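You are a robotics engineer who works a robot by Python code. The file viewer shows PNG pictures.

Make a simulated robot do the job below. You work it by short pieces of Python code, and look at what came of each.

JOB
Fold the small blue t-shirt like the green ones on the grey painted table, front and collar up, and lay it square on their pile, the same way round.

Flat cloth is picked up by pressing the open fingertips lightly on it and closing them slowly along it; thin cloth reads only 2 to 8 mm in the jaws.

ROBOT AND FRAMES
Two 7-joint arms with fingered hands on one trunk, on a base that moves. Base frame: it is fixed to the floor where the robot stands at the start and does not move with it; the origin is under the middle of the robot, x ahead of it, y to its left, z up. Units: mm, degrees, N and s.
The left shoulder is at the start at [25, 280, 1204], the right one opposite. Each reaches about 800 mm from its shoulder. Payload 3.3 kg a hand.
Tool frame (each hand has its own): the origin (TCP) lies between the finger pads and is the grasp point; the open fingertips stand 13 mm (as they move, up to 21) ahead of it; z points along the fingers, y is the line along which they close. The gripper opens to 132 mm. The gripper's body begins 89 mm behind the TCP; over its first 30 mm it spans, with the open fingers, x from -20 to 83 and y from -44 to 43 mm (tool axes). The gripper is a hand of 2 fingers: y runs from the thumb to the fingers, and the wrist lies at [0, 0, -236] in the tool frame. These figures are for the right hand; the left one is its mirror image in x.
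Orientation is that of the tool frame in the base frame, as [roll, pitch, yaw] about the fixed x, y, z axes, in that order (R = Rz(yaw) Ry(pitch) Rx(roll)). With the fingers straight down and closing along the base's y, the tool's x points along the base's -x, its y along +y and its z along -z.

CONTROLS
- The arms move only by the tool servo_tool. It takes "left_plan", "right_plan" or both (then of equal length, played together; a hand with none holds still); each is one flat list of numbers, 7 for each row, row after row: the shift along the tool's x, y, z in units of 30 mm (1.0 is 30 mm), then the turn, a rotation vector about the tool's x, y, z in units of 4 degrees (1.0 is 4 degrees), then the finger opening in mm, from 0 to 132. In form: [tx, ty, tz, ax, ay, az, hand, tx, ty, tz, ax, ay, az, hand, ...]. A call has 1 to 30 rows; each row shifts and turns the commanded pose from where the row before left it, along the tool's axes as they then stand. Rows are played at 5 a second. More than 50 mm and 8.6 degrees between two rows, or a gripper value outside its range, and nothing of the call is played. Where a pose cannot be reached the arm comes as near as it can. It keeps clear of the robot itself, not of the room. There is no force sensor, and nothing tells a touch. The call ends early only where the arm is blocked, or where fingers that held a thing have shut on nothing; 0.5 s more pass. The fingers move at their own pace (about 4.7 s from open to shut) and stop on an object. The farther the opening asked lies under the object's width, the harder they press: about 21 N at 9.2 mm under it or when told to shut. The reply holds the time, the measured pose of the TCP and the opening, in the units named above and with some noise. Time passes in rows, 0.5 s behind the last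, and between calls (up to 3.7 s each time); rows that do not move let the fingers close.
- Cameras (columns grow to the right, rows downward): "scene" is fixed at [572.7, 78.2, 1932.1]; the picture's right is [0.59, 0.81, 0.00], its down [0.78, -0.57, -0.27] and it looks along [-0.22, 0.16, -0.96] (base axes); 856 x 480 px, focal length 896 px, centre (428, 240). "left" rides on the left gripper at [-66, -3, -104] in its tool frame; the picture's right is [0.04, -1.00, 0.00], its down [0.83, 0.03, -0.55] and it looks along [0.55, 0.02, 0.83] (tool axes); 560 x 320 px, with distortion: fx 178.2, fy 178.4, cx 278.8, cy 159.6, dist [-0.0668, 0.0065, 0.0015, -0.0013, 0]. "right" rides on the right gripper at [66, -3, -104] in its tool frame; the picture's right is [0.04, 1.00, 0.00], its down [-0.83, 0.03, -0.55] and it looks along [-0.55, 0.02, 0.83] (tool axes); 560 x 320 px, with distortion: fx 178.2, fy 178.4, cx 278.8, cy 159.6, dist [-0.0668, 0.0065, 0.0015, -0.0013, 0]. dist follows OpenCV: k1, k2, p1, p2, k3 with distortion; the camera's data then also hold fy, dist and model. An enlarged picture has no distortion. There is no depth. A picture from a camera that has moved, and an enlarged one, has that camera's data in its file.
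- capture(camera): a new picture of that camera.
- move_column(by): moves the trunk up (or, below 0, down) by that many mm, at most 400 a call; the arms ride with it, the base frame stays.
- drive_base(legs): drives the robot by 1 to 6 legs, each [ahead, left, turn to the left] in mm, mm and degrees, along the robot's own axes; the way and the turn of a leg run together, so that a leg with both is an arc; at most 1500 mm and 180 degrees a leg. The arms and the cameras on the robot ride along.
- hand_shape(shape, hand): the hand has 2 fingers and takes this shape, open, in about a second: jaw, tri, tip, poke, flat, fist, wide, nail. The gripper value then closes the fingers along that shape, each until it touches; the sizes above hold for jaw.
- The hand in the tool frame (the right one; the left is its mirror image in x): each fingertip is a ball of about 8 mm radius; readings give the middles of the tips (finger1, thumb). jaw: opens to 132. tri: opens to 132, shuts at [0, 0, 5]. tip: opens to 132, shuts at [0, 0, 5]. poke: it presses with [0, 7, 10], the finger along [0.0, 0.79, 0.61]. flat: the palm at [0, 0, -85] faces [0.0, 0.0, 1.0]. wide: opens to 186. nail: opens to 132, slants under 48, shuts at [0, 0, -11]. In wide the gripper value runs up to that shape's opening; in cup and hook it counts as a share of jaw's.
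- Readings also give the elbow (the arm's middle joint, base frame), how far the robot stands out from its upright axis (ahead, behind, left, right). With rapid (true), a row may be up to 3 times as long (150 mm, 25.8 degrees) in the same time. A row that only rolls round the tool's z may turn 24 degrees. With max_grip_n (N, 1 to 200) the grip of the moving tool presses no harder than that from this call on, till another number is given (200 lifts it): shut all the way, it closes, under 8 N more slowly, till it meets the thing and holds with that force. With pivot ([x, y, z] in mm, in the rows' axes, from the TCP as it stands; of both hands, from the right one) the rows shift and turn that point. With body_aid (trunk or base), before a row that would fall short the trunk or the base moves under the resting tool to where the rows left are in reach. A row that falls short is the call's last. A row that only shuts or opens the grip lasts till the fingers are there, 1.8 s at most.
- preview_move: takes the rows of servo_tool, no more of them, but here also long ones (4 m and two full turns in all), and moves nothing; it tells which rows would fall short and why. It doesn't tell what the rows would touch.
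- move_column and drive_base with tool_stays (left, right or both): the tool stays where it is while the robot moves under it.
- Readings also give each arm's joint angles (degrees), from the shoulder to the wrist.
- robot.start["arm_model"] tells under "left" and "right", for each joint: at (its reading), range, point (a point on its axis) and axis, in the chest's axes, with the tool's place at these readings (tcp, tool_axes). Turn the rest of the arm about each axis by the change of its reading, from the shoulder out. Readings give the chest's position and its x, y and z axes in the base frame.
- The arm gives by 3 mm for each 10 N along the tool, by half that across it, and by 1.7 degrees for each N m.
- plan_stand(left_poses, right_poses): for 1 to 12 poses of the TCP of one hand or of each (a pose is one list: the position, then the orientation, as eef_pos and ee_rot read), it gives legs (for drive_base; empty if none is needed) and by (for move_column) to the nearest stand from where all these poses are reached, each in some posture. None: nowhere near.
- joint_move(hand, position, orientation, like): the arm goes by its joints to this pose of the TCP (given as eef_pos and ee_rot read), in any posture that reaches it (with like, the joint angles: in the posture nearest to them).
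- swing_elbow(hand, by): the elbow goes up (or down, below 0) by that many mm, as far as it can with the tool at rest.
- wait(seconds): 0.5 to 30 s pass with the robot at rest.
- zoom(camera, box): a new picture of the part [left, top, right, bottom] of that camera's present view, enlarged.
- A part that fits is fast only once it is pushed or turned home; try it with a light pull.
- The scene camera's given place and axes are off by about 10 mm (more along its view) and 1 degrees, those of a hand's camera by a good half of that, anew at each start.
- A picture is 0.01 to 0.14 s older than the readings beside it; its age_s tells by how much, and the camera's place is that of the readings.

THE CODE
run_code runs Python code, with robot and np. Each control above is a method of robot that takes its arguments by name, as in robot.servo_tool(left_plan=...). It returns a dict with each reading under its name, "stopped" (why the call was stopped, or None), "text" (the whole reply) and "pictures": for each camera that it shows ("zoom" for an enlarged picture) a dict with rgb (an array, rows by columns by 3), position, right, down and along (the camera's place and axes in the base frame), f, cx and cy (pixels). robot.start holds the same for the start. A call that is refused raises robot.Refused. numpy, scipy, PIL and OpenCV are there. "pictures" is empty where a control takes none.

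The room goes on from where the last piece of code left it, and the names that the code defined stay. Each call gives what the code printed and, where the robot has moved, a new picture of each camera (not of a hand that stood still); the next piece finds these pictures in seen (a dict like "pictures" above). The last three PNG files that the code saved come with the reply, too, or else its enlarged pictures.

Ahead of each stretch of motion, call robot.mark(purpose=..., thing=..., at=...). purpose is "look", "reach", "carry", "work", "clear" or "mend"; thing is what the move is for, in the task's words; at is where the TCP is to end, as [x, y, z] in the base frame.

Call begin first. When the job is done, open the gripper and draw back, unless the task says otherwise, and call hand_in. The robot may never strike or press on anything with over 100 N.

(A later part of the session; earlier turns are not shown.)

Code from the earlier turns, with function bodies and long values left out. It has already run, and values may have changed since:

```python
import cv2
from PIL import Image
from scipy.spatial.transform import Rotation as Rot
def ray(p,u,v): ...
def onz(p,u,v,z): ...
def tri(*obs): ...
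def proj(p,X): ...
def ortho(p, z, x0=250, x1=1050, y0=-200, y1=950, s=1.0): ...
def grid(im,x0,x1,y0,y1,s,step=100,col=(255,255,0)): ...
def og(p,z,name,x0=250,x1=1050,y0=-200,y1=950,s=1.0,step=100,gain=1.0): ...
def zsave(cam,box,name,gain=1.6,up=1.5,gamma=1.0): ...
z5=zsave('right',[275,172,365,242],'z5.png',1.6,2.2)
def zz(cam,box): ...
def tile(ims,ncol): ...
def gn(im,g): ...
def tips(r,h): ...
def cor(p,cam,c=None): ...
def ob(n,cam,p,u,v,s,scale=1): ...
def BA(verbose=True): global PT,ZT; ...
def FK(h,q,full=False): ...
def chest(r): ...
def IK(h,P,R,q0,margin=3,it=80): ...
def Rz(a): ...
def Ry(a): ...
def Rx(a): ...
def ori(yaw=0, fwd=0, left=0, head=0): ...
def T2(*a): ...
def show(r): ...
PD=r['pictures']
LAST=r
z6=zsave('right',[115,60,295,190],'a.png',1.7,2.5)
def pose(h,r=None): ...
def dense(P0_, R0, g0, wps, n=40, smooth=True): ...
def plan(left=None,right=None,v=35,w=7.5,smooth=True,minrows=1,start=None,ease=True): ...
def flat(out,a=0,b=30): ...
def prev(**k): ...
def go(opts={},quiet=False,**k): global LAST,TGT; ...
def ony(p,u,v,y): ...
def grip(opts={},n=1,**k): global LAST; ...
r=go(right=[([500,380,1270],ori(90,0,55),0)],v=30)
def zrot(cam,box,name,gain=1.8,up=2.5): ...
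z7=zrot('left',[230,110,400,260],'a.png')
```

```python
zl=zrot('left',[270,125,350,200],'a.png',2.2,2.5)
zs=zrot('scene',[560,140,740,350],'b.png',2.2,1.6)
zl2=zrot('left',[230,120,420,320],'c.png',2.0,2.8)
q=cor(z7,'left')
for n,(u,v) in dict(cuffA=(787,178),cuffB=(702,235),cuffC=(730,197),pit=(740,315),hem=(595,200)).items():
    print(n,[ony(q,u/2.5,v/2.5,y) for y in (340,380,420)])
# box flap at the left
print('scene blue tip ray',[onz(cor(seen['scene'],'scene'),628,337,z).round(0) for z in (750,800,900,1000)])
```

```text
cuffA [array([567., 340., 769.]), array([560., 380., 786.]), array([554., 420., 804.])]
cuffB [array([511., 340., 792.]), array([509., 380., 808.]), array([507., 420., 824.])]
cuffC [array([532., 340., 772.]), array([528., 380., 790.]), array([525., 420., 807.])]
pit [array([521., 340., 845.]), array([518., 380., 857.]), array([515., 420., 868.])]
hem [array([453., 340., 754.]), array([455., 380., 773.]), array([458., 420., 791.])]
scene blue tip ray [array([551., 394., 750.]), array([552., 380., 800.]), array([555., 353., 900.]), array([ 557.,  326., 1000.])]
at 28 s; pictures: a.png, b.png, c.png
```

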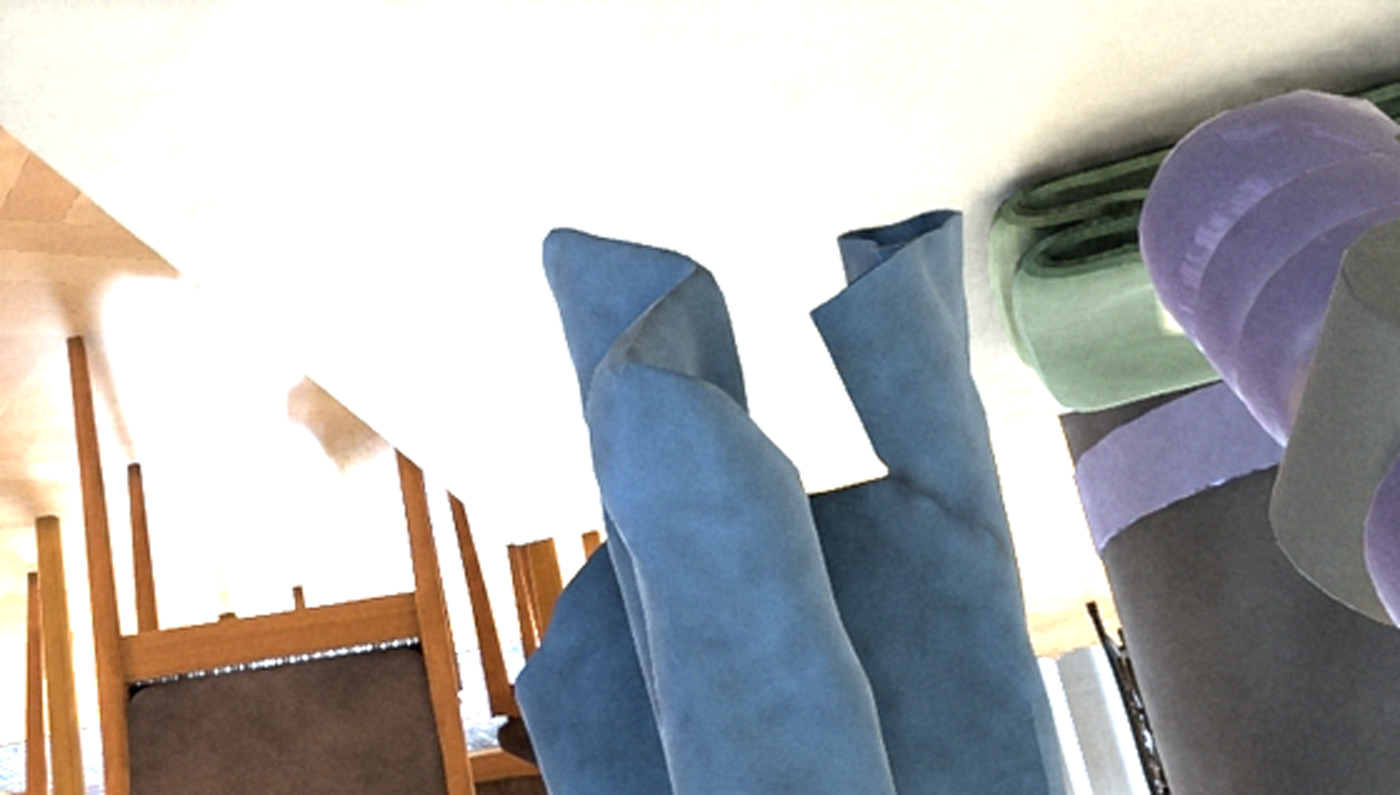

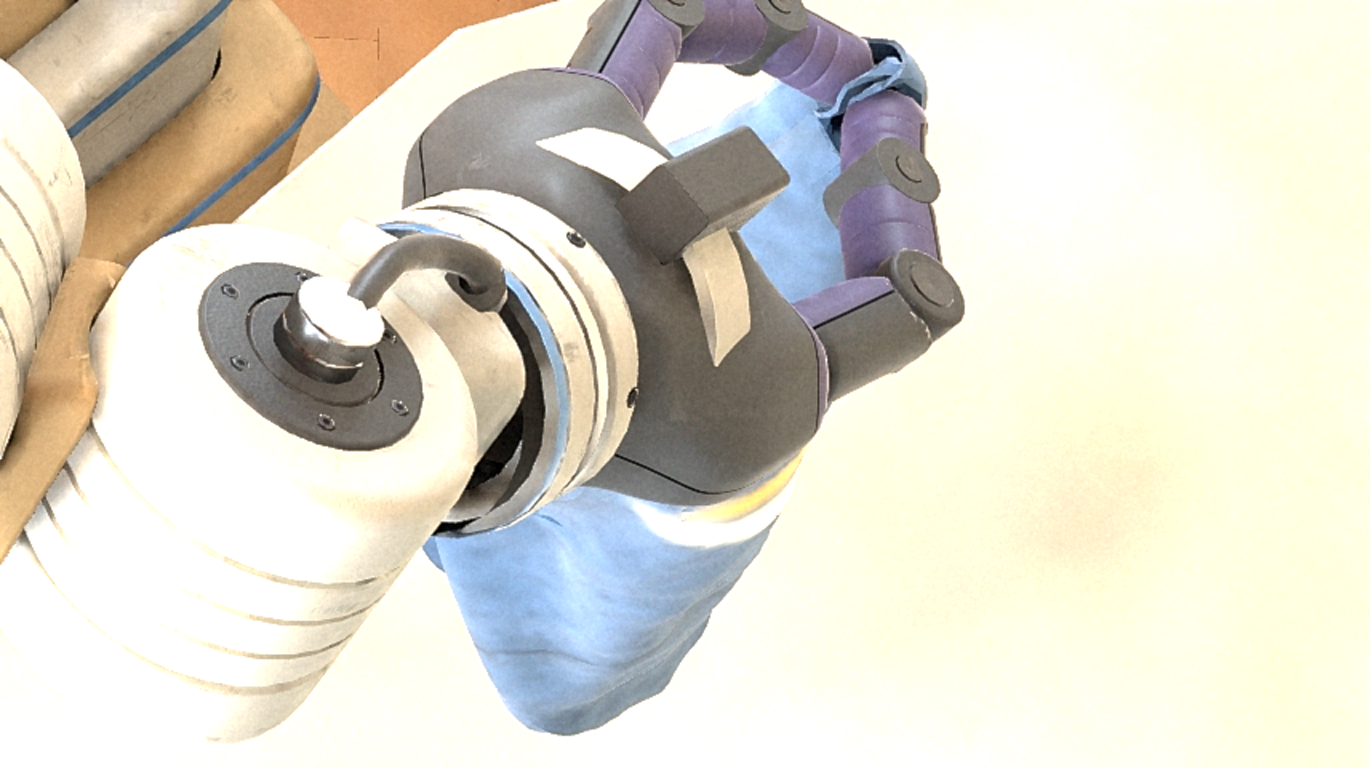

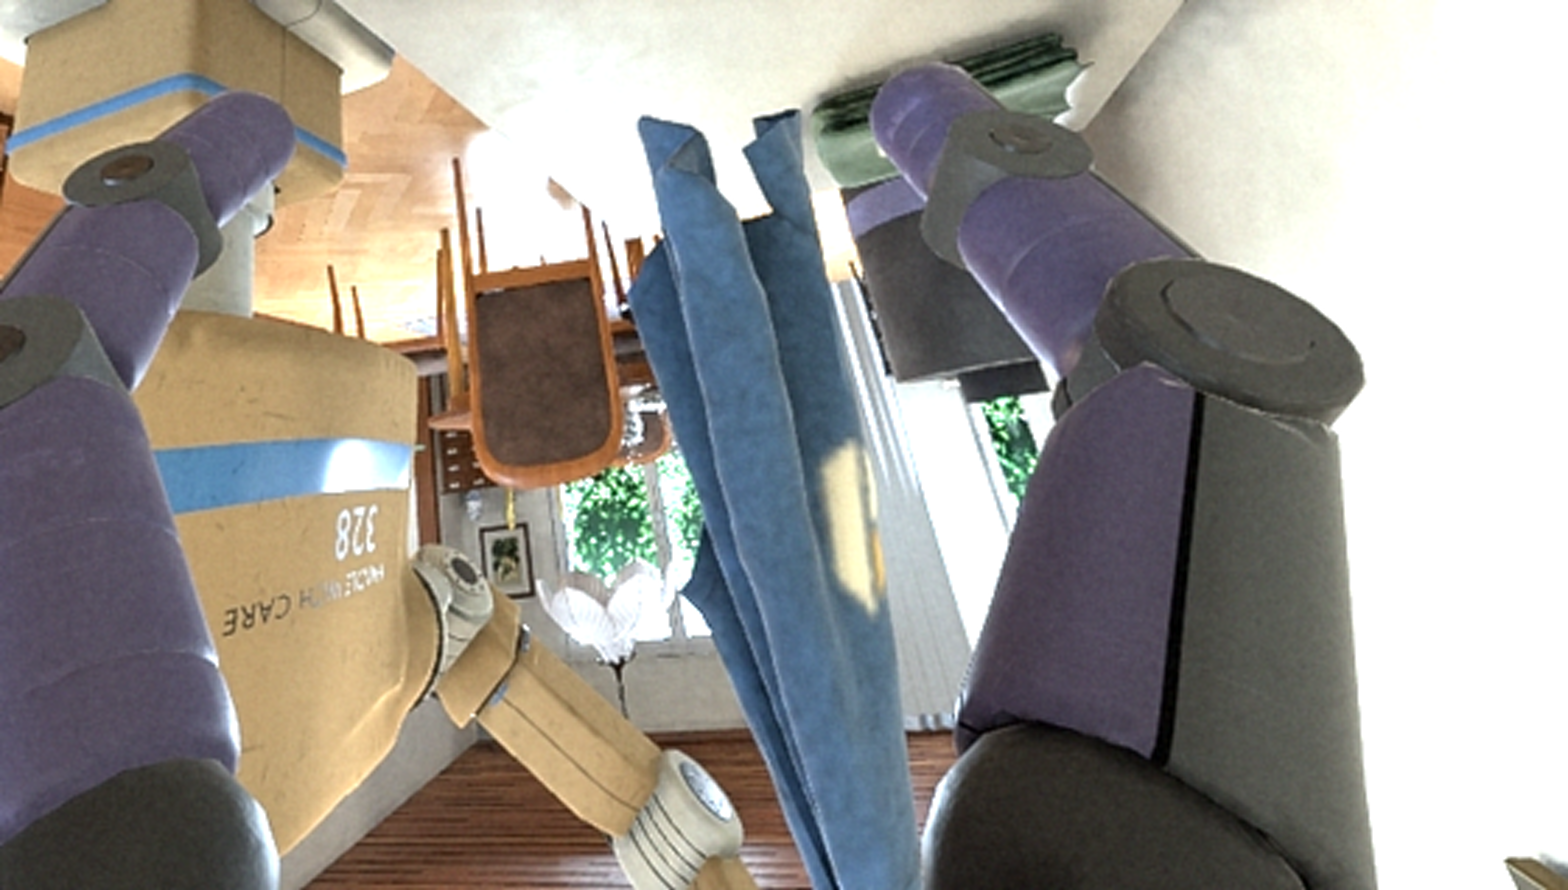

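```python
def IKb(h,P,R,q0,r=None,**k):
    cp,cR=chest(r or LAST);return IK(h,cR.T@(np.array(P,float)-cp),cR.T@R,q0,**k)
def body(h,q,r=None):
    cp,cR=chest(r or LAST);P,R,pts,_=FK(h,q,True);return cp+cR@P,cp+pts@cR.T
Pl=[540,570,900];Rl=ori(90,0,-50)
for q0 in ([95,45,-110,95,-35,30,0],[70,45,-90,80,-20,20,0],[60,30,-60,80,0,0,0]):
    q,e=IKb('left',Pl,Rl,q0);print(q.round(),round(e,4),body('left',q)[1][[3,5]].round())
# flap tips seen from the right camera at two places
pr=cor(z6,'right')
zr=zrot('right',[200,0,400,115],'a.png',1.3,2.2)
Image.fromarray(cv2.resize(gn(PD['right']['rgb'],1.3),None,fx=2.5,fy=2.5)).save('b.png')
```

```text
[ 106.   37. -115.   76.  -34.   51.  -33.] 0.0 [[ 311.  836. 1145.]
 [ 540.  751. 1052.]]
[ 103.   37. -108.   74.  -42.   50.  -38.] 0.0001 [[ 313.  836. 1135.]
 [ 540.  751. 1052.]]
[ 100.   37. -102.   72.  -49.   48.  -43.] 0.0001 [[ 315.  835. 1127.]
 [ 540.  751. 1052.]]
Traceback (most recent call last):
  File "code25", line 12, in <module>
    Image.fromarray(cv2.resize(gn(PD['right']['rgb'],1.3),None,fx=2.5,fy=2.5)).save('b.png')
                                  ~~^^^^^^^^^
KeyError: 'right'
at 28 s; pictures: a.png
```

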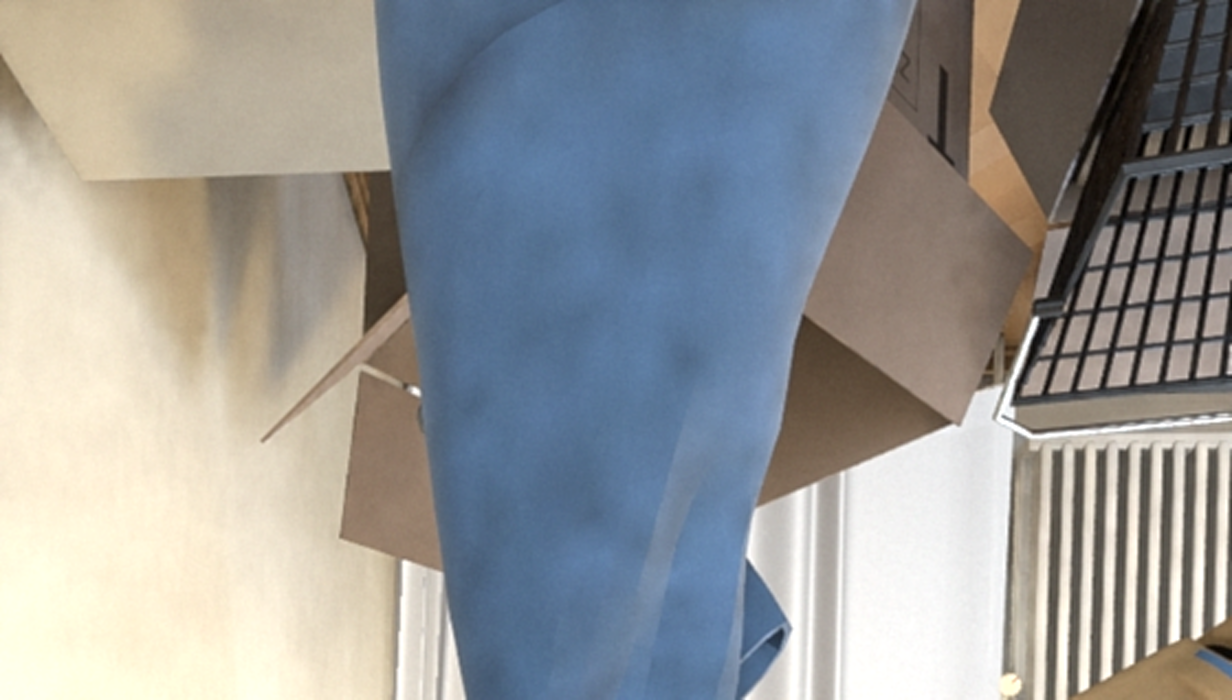

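```python
def eul(R): return Rot.from_matrix(R).as_euler('xyz',degrees=True).round(2).tolist()
Pl=[540,600,900];Rl=ori(90,0,-50)
q,e=IKb('left',Pl,Rl,[95,45,-110,95,-35,30,0]);print(q.round())
robot.mark(purpose='reach',thing='small blue t-shirt, second sleeve cuff',at=Pl)
try:
    r=robot.joint_move(hand='left',position=Pl,orientation=eul(Rl),like=q.round(1).tolist());LAST=r;show(r)
except robot.Refused as ex: print('refused',ex)
```

```text
[ 107.   38. -118.   73.  -35.   56.  -36.]
t 37.0 stopped None
left [540.1, 600.5, 899.6] [-179.9, -50.2, -90.1] w 97.4 q [107.2, 39.2, -117.1, 74.8, -35.0, 54.5, -36.3] el [302.0, 848.0, 1148.0]
right [499.8, 379.3, 1270.2] [-179.8, 54.8, -89.8] w 7.0 q [144.0, 26.2, -97.6, 71.6, -45.1, 59.8, 10.8] el [328.0, 18.0, 1312.0]
base [78.4, 378.8, 6.1] chest [97.0, 379.7, 1103.2]
at 37 s; pictures: scene, left
```

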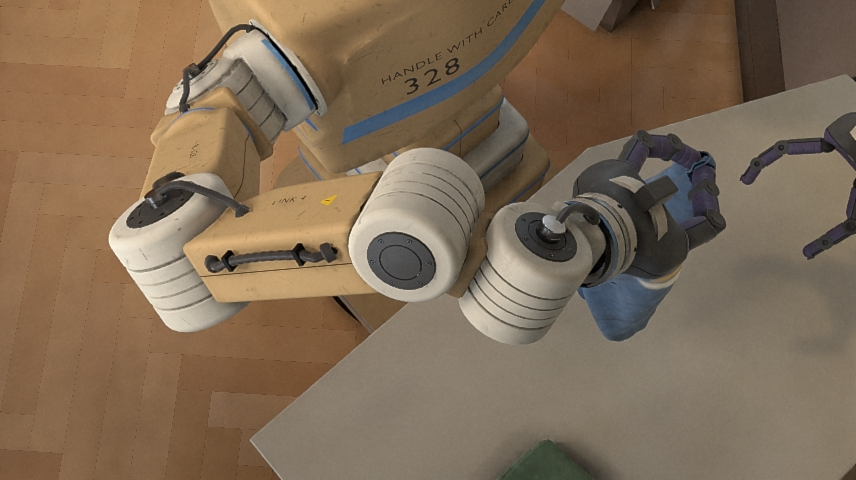

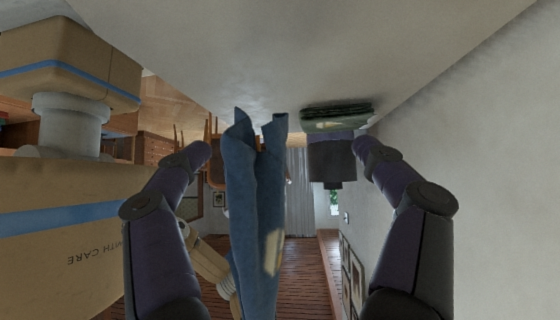

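```python
za=zrot('left',[215,95,315,175],'a.png',2.4,2.5)
zb=zz('left',[215,95,315,175])
print(np.abs(za['rgb'].astype(int)-zb['rgb']).mean())
zs=zrot('scene',[560,250,700,350],'b.png',1.8,1.6)
zp=zrot('left',[295,92,385,142],'c.png',2.8,2.5)
```

```text
7.2567235699311174
at 37 s; pictures: a.png, b.png, c.png
```

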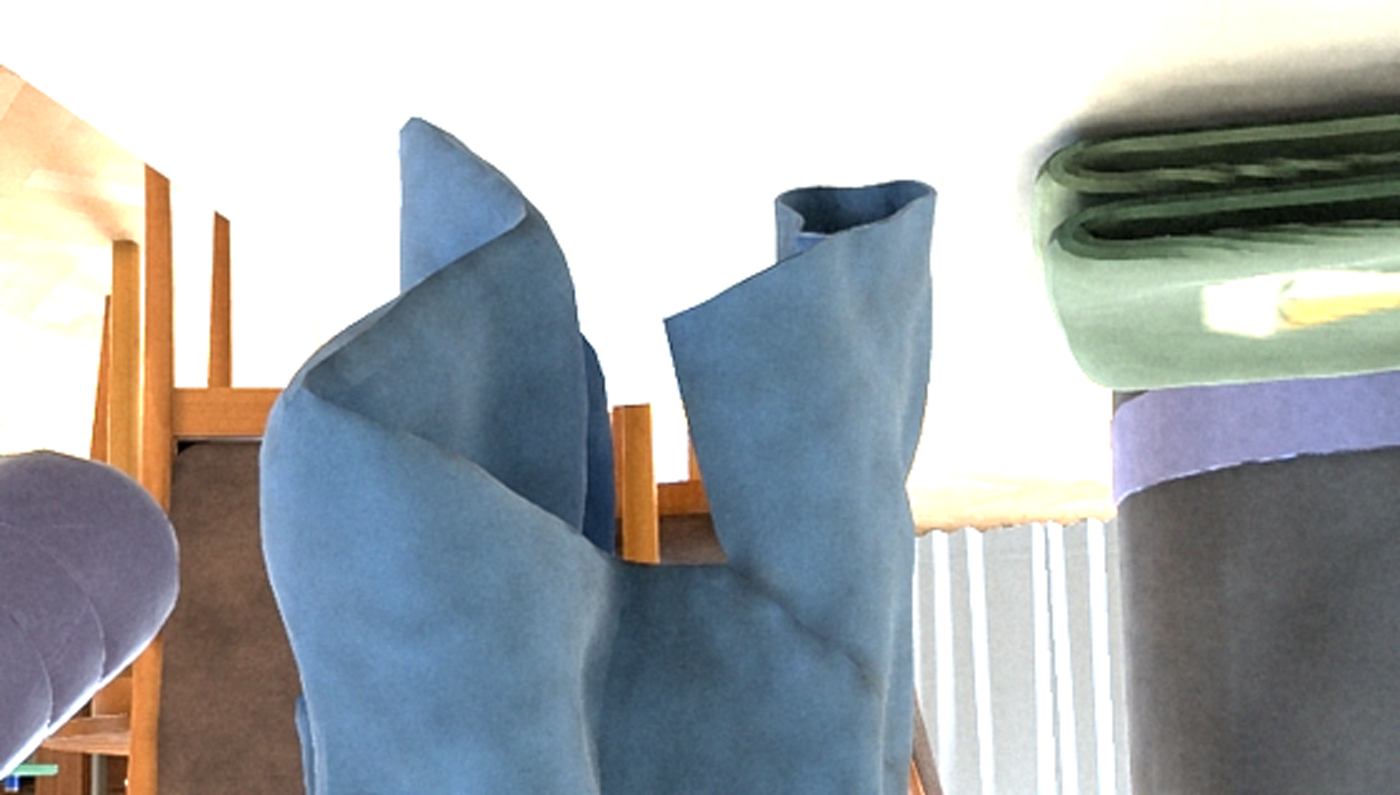

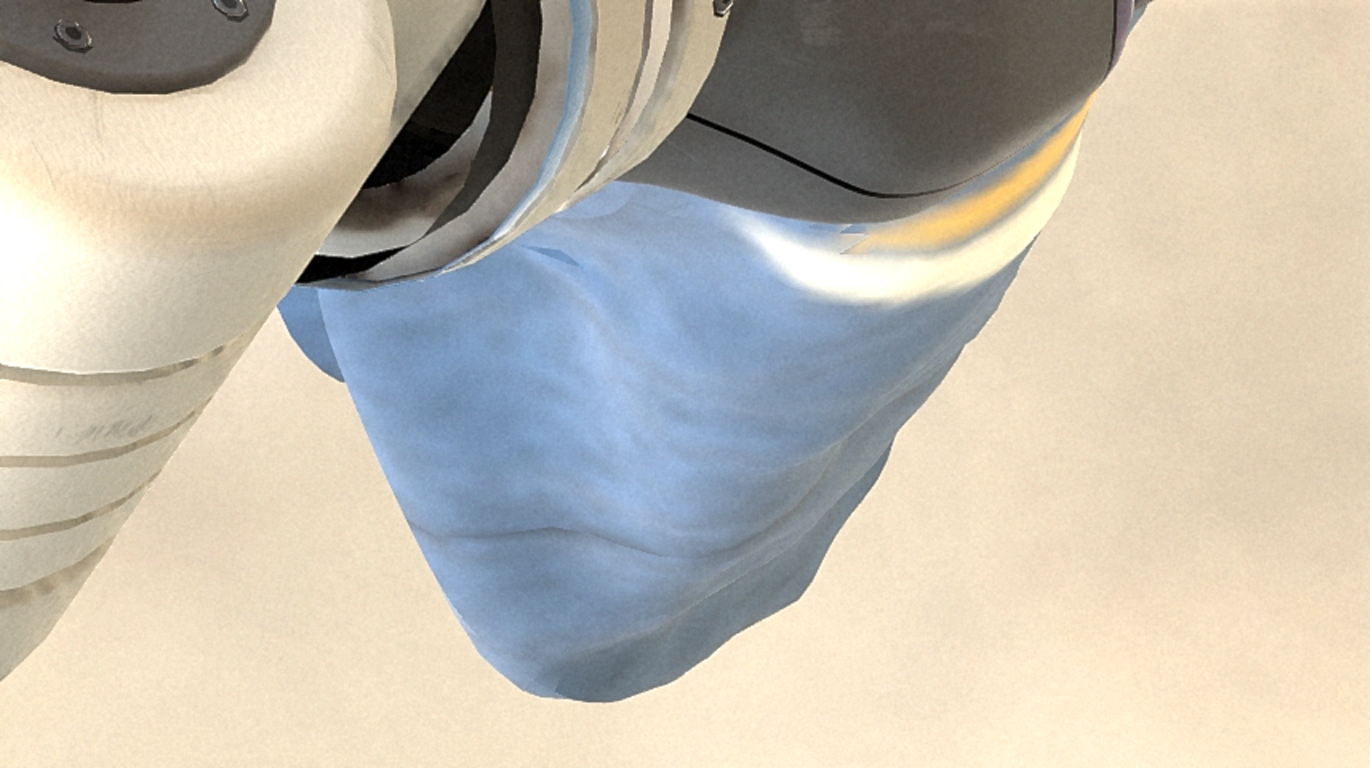

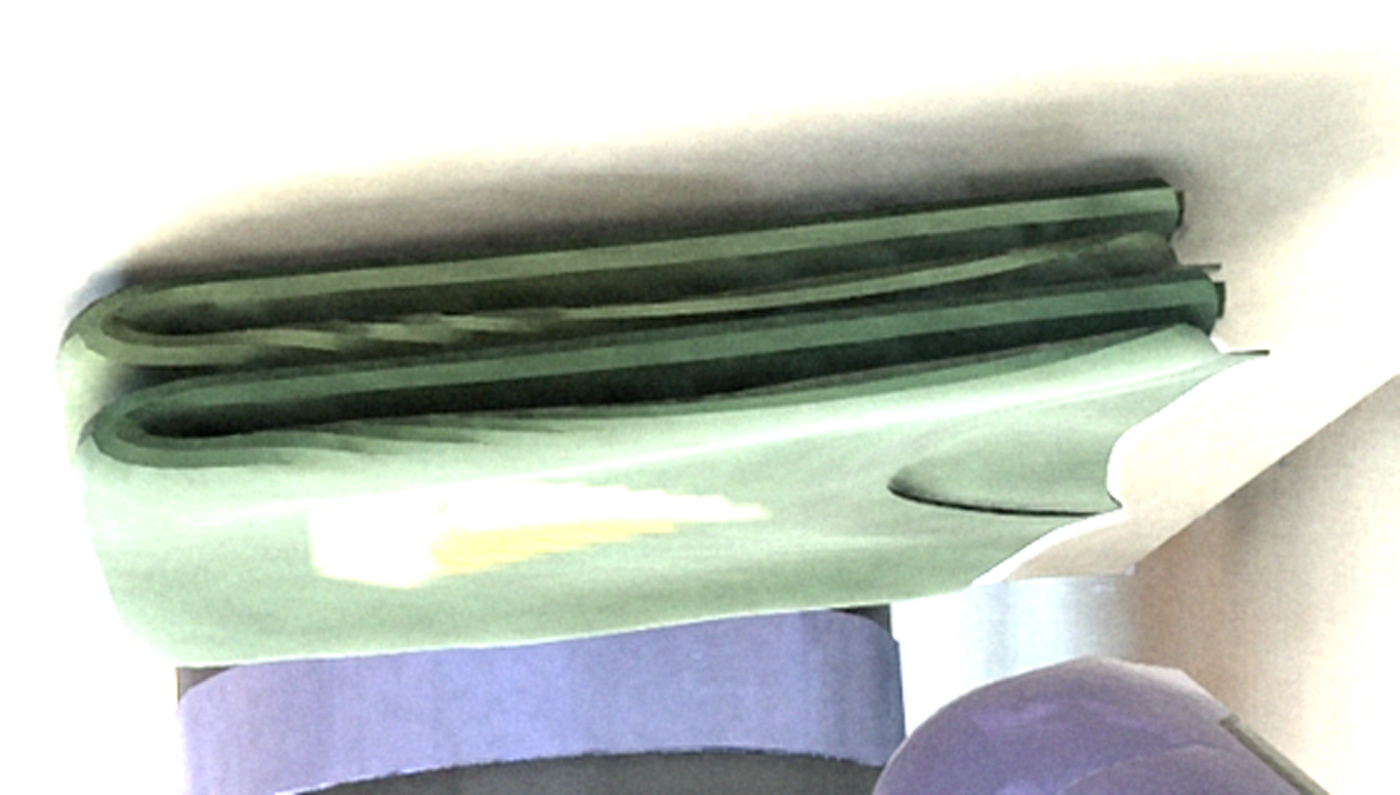

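```python
print('cuff far',T2((za,'left',930,190,2.5),(zs,'scene',590,700,1.6)))
print('cuff far L-L',T2((za,'left',930,190,2.5),(zl,'left',960,212,2.5)))
print('underarm corner L-L',T2((za,'left',667,320,2.5),(zl,'left',812,313,2.5)))
print('pit',T2((za,'left',730,565,2.5),(zl,'left',888,472,2.5)),T2((za,'left',730,565,2.5),(zs,'scene',410,525,1.6)))
print('shoulder?',T2((za,'left',905,485,2.5),(zs,'scene',800,600,1.6)))
print('hem',T2((za,'left',412,120,2.5),(zl,'left',553,230,2.5)))
print('c2',T2((zp,'left',1268,352,2.5),(z5,'right',765,603,2.2)))
print('c1',T2((zp,'left',1122,510,2.5),(z5,'right',473,630,2.2)))
print('fl',T2((zp,'left',1190,328,2.5),(z5,'right',885,572,2.2)))
print('nl',T2((zp,'left',82,440,2.5),(z5,'right',903,152,2.2)))
print('nr',T2((zp,'left',140,650,2.5),(z5,'right',282,212,2.2)))
q=cor(za,'left')
for n,(u,v) in dict(a=(930,190),b=(778,198),c=(800,235),d=(667,320)).items(): print(n,[ony(q,u/2.5,v/2.5,y) for y in (360,380,400)])
```

```text
cuff far (array([552.1, 369.7, 787.3]), [3.2, 3.2])
cuff far L-L (array([554.1, 413. , 804. ]), [1.1, 1.1])
underarm corner L-L (array([511. , 457.2, 838.9]), [0.8, 0.8])
pit (array([519. , 448. , 875.6]), [0.6, 0.6]) (array([511.1, 344.6, 860.1]), [1.1, 1.1])
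shoulder? (array([552.3, 389.9, 852.4]), [4.6, 4.6])
hem (array([455.5, 398.7, 779.1]), [1.0, 1.0])
c2 (array([812.9, 238.7, 748.3]), [0.9, 0.9])
c1 (array([833.5, 140.4, 748.5]), [0.5, 0.5])
fl (array([782.6, 270.2, 755. ]), [1.5, 1.5])
nl (array([596.8, 226.9, 753.2]), [2.0, 2.0])
nr (array([627.3,  59.7, 752.9]), [1.7, 1.7])
a [array([556., 360., 784.]), array([555., 380., 791.]), array([554., 400., 798.])]
b [array([523., 360., 784.]), array([524., 380., 791.]), array([525., 400., 799.])]
c [array([528., 360., 792.]), array([529., 380., 799.]), array([529., 400., 806.])]
d [array([499., 360., 810.]), array([502., 380., 815.]), array([504., 400., 821.])]
at 37 s; pictures: none, as the robot has not moved
```

```python
za_prev=za
Rl=ori(90,0,-66)
robot.mark(purpose='reach',thing='small blue t-shirt, second sleeve cuff',at=[541,365,800])
prev(left=[([545,455,805],Rl,52),([541,360,800],Rl,52)])
r=go(left=[([545,455,805],Rl,52)],v=25)
za=zrot('left',[200,90,360,210],'a.png',2.0,2.5)
zs=zrot('scene',[560,250,700,350],'b.png',1.8,1.6)
```

```text
9 rows: every row is in reach
left fingertips at the last pose, as now bent (base frame): [[484.0, 355.0, 797.0], [598.0, 355.0, 797.0]]
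t 40.1 stopped None
left [545.3, 455.0, 805.4] [179.5, -65.8, -89.3] w 51.0 q [79.5, 25.6, -103.9, 65.7, -17.7, 46.1, -34.2] el [335.0, 788.0, 1031.0]
right [499.8, 378.7, 1270.2] [-179.8, 54.8, -89.8] w 7.0 q [144.0, 26.2, -97.6, 71.6, -45.1, 59.8, 10.8] el [328.0, 17.0, 1312.0]
base [78.4, 378.8, 6.1] chest [97.1, 379.1, 1103.2]
left err [0.3 0.  0.4] 0.4
at 40 s; pictures: scene, left, a.png, b.png
```

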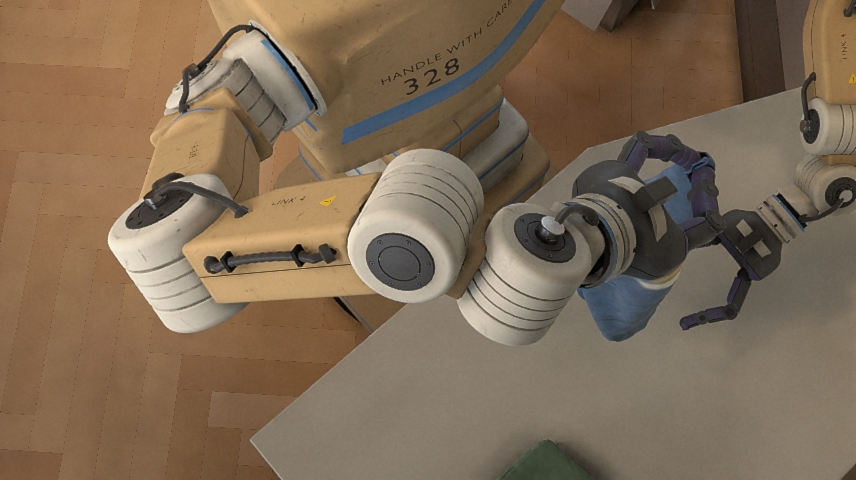

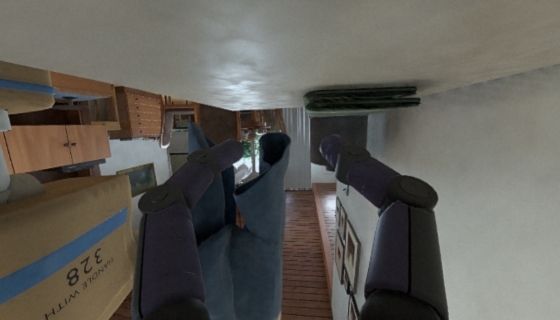

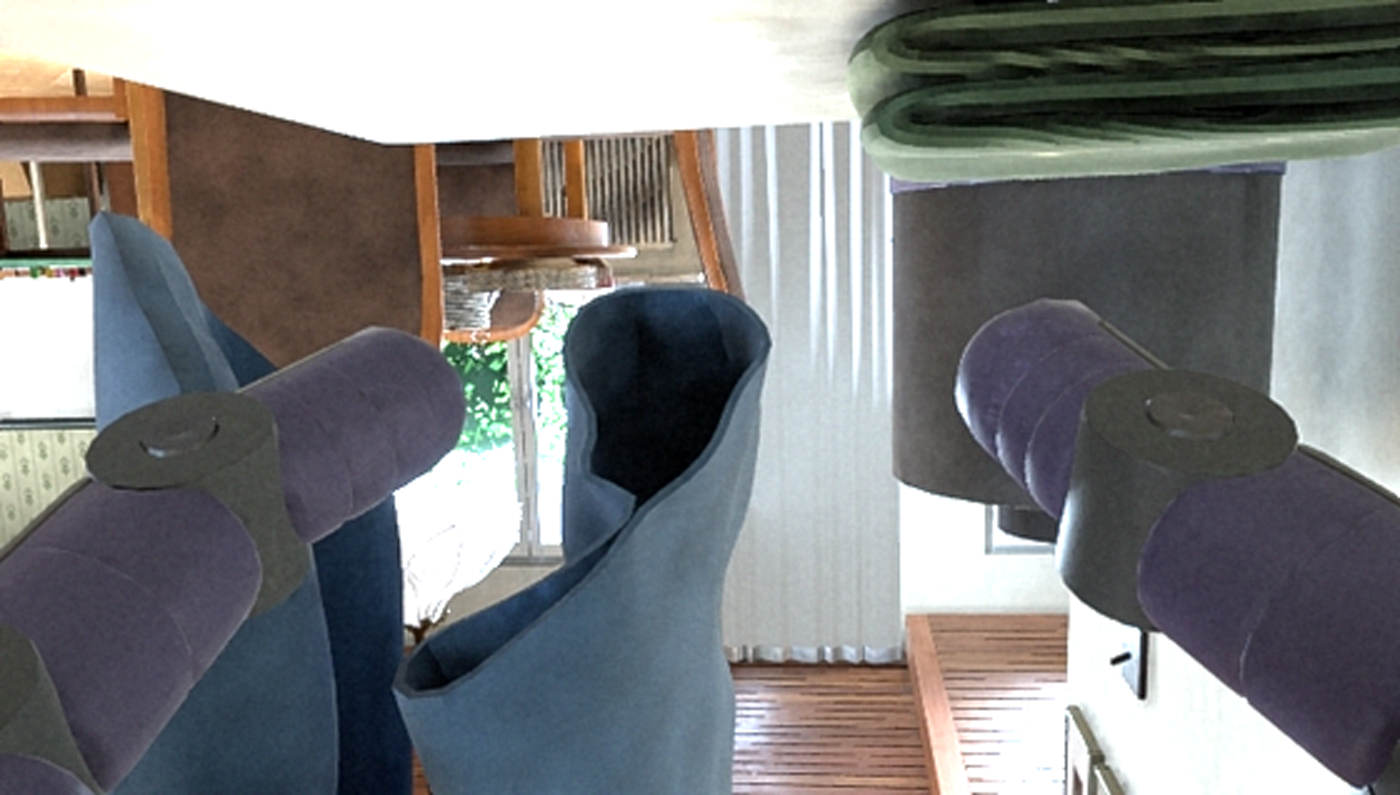

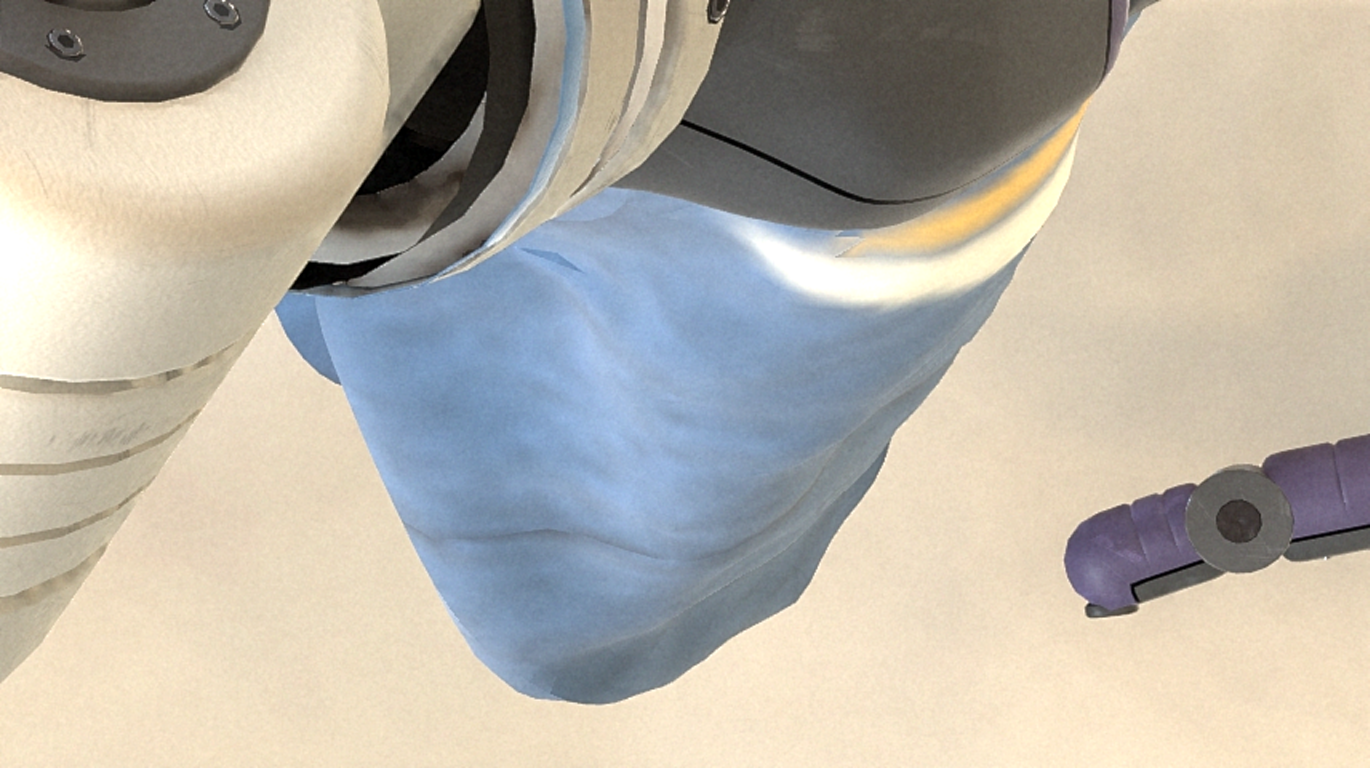

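```python
print('underarm',T2((za,'left',397,690,2.5),(za_prev,'left',667,320,2.5)))
print('far',T2((za,'left',770,345,2.5),(za_prev,'left',935,192,2.5)))
print('near',T2((za,'left',566,350,2.5),(za_prev,'left',777,200,2.5)))
print('back',T2((za,'left',670,287,2.5),(za_prev,'left',860,186,2.5)))
print('kink',T2((za,'left',592,470,2.5),(za_prev,'left',800,235,2.5)))
print('hem',T2((za,'left',102,213,2.5),(za_prev,'left',412,120,2.5)))
print('tip in scene',proj(cor(zs,'scene'),tips(LAST,'left'))*1.6)
```

```text
underarm (array([509.5, 448.4, 835.5]), [0.1, 0.1])
far (array([554.9, 405.9, 800.8]), [0.1, 0.1])
near (array([525.4, 404.7, 800.7]), [0.1, 0.1])
back (array([540.7, 388. , 792.5]), [0.3, 0.3])
kink (array([530.4, 425.8, 814.8]), [0.1, 0.1])
hem (array([454.8, 395.2, 778.6]), [0.0, 0.0])
tip in scene [[ 847.58110057  230.60962121]
 [1107.39498774  561.50158928]]
at 40 s; pictures: none, as the robot has not moved
```

```python
robot.mark(purpose='reach',thing='small blue t-shirt, second sleeve cuff',at=[540,400,810])
r=go(left=[([540,400,810],Rl,48)],v=18)
r=grip(left=0,n=2);print(r['left_fingertips'])
za=zrot('left',[200,90,360,210],'a.png',2.0,2.)
```

```text
t 41.5 stopped None
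left [540.0, 399.6, 809.6] [-179.8, -66.1, -90.5] w 49.6 q [78.6, 20.1, -101.8, 66.9, -17.7, 40.0, -32.2] el [346.0, 762.0, 1025.0]
right [499.7, 378.4, 1270.3] [-179.8, 54.8, -89.7] w 7.0 q [144.0, 26.2, -97.6, 71.6, -45.1, 59.8, 10.8] el [328.0, 18.0, 1312.0]
base [78.4, 378.8, 6.1] chest [97.1, 378.8, 1103.2]
left err [ 0.  -0.4 -0.4] 0.3
t 44.5 stopped None
left [540.0, 399.8, 809.8] [-179.7, -66.2, -90.6] w 0.0 q [78.6, 20.1, -101.8, 66.9, -17.7, 40.0, -32.2] el [346.0, 762.0, 1025.0]
right [499.7, 378.4, 1270.3] [-179.8, 54.9, -89.7] w 7.0 q [144.0, 26.2, -97.6, 71.6, -45.1, 59.8, 10.8] el [328.0, 18.0, 1312.0]
base [78.4, 378.8, 6.1] chest [97.1, 378.9, 1103.2]
[[0.3, 7.4, 7.3], [0.6, -9.0, 5.9]]
at 45 s; pictures: scene, left, a.png
```

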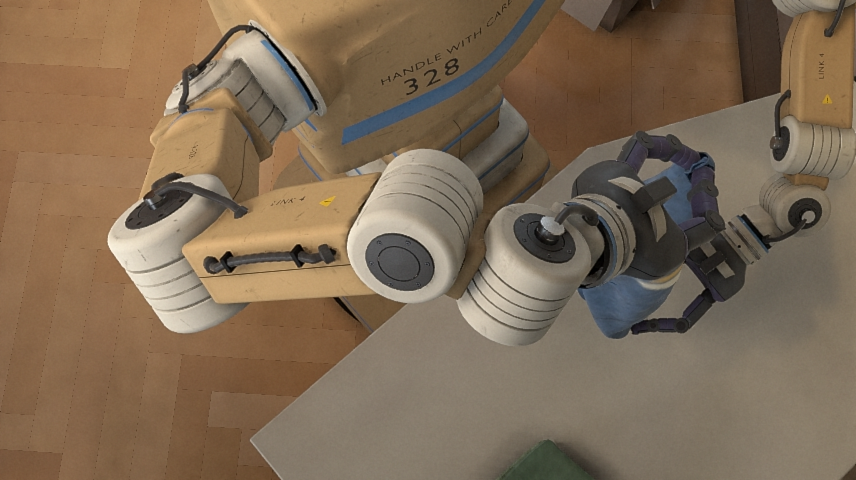

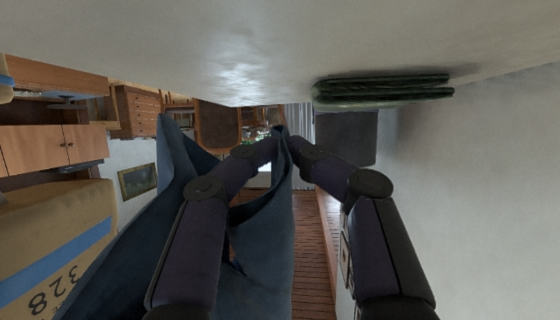

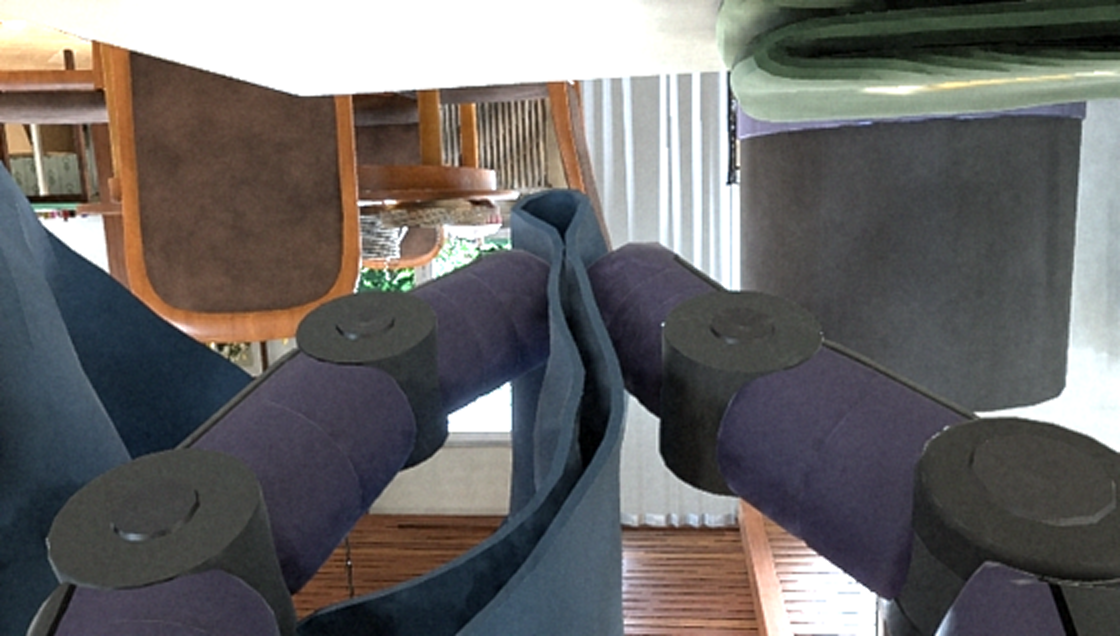

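```python
HD=6.
def nrm(v): v=np.array(v,float);return v/np.linalg.norm(v)
def odir(d,c,head=HD):
    z=nrm(d);y=np.array(c,float);y=nrm(y-(y@z)*z);return Rz(head)@np.stack([np.cross(y,z),y,z],1)
def otw(d,psi,head=HD): return odir(d,Ry(-psi)@[-1,0,0],head)
def TF(u,v,z): # table frame about the base frame's origin, turned by HD
    return Rz(HD)@np.array([u,v,z],float)
def FT(P): return (Rz(-HD)@np.array(P,float)).round(1)
for n in('TA','TB','TC','TD'): print(n,FT(PT[n]))
PILE=dict(nl=[597,227,753],nr=[627,60,753],fl=[783,270,755],fr=[813,93,755])
print({k:FT(v) for k,v in PILE.items()}, 'base',FT([78.4,378.8,0]))
def simik(h,traj,q0=None,r=None):
    q=np.array(q0 if q0 is not None else LAST[h+'_joint angles']);out=[]
    for P,R in zip(*traj):
        q,e=IKb(h,P,R,q,r);out.append(np.r_[q,e*1000])
    return np.array(out)
WR=[(TF(560,270,1225),otw([0.15,.85,-.5],50),0),(TF(590,175,1130),otw([0.4,.85,-.3],110),0)]
WL=[(TF(585,510,915),otw([0.15,-.9,-.35],50),0),(TF(590,610,1130),otw([0.4,-.85,-.3],110),0)]
out,traj=plan(left=WL,right=WR,v=30,w=8)
print(np.linalg.norm(traj['left'][0]-traj['right'][0],axis=1).round())
np.set_printoptions(suppress=True,linewidth=170)
for h in traj: print(simik(h,traj[h])[::4].round())
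r=prev(left=WL,right=WR,v=30,w=8)
```

```text
TA [ 359.3 -135.9  720.3]
TB [351.9 492.3 720.2]
TC [517.5 863.4 720.3]
TD [ 908.3 -130.5  720.2]
{'nl': array([617.5, 163.4, 753. ]), 'nr': array([629.8,  -5.9, 753. ]), 'fl': array([806.9, 186.7, 755. ]), 'fr': array([818.3,   7.5, 755. ])} base [117.6 368.5   0. ]
[463. 458. 448. 436. 425. 413. 403. 395. 389. 384. 382. 383. 388. 397.
 410. 426. 435.]
[[  78.   20. -102.   65.  -18.   41.  -32.    1.]
 [  85.   40. -106.   85.  -12.   36.  -51.    0.]
 [  97.   57. -109.   97.  -10.   36.  -73.    0.]
 [ 115.   69. -110.  104.  -19.   37.  -93.    0.]
 [ 128.   72. -107.  102.  -26.   40. -107.    1.]]
[[ 143.   25.  -98.   70.  -45.   60.   10.    1.]
 [ 143.   32. -102.   79.  -36.   56.   -9.    0.]
 [ 142.   42. -109.   89.  -26.   50.  -36.    0.]
 [ 143.   54. -118.  103.  -19.   37.  -68.    0.]
 [ 140.   65. -125.  108.  -12.   31.  -97.    1.]]
16 rows: every row is in reach
left fingertips at the last pose, as now bent (base frame): [[526.0, 665.0, 1122.0], [523.0, 659.0, 1137.0]]
right fingertips at the last pose, as now bent (base frame): [[573.0, 233.0, 1110.0], [569.0, 238.0, 1125.0]]
at 45 s; pictures: scene
```

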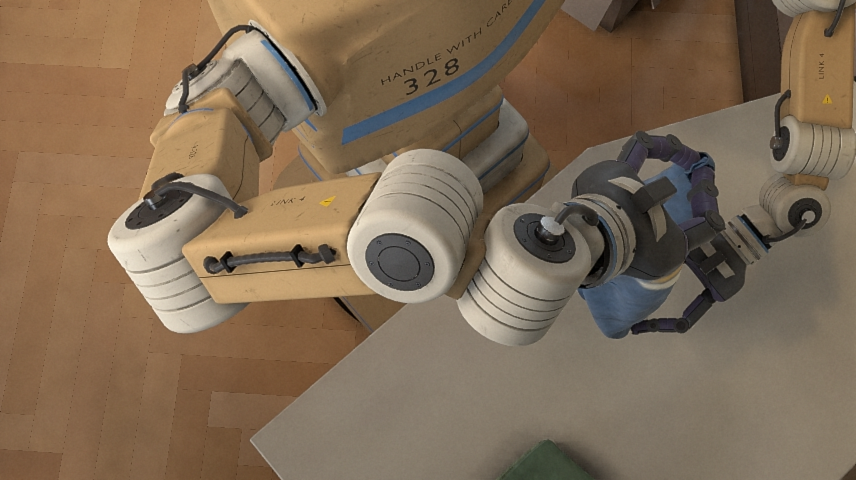

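```python
robot.mark(purpose='work',thing='small blue t-shirt: spread it between both hands',at=TF(590,610,1130).round().tolist())
r=go(left=WL,right=WR,v=30,w=8)
```

```text
t 48.7 stopped None
left [521.7, 667.6, 1130.8] [-108.8, 19.2, -155.0] w 0.0 q [130.5, 72.3, -108.7, 103.4, -25.7, 39.1, -106.1] el [150.0, 937.0, 1164.0]
right [567.7, 237.1, 1129.7] [-108.6, -18.7, -13.4] w 6.7 q [138.9, 66.0, -122.6, 109.5, -13.5, 30.3, -97.3] el [277.0, -142.0, 1192.0]
base [78.4, 378.8, 6.1] chest [95.9, 379.2, 1102.9]
left err [-1.3 -0.7  0.8] 0.2
right err [-0.8  1.4 -0.3] 0.6
at 49 s; pictures: scene, right, left
```

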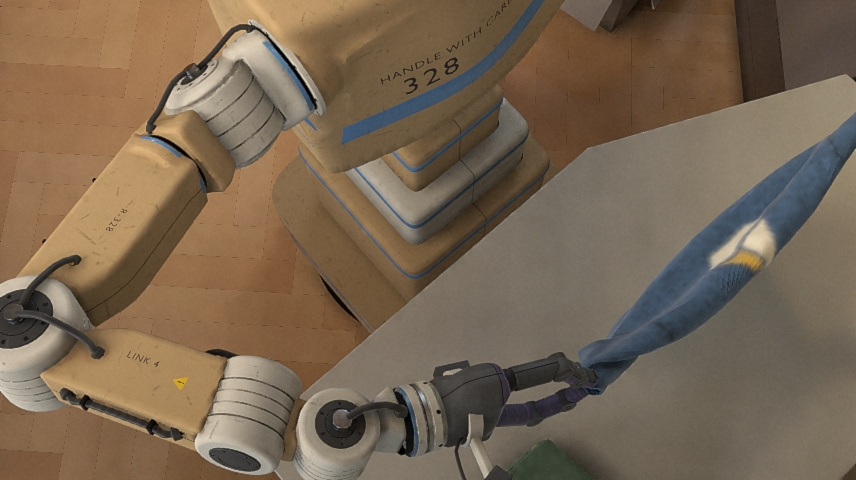

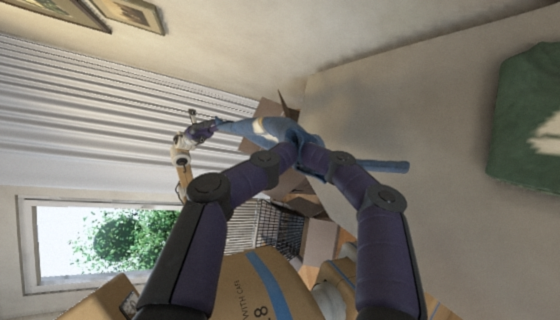

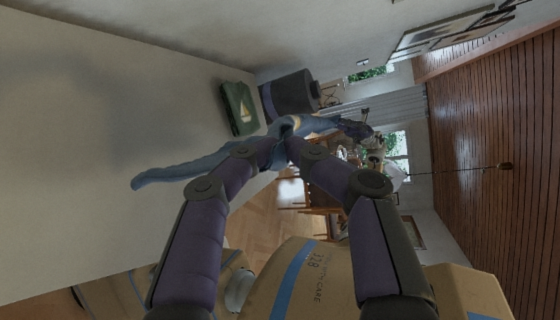

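```python
zs=zrot('scene',[560,100,856,420],'a.png',1.8,1.7)
za=zrot('right',[170,90,430,220],'b.png',1.5,2.6)
zb=zrot('left',[120,80,400,220],'c.png',2.0,2.6)
```

```text
at 55 s; pictures: a.png, b.png, c.png
```

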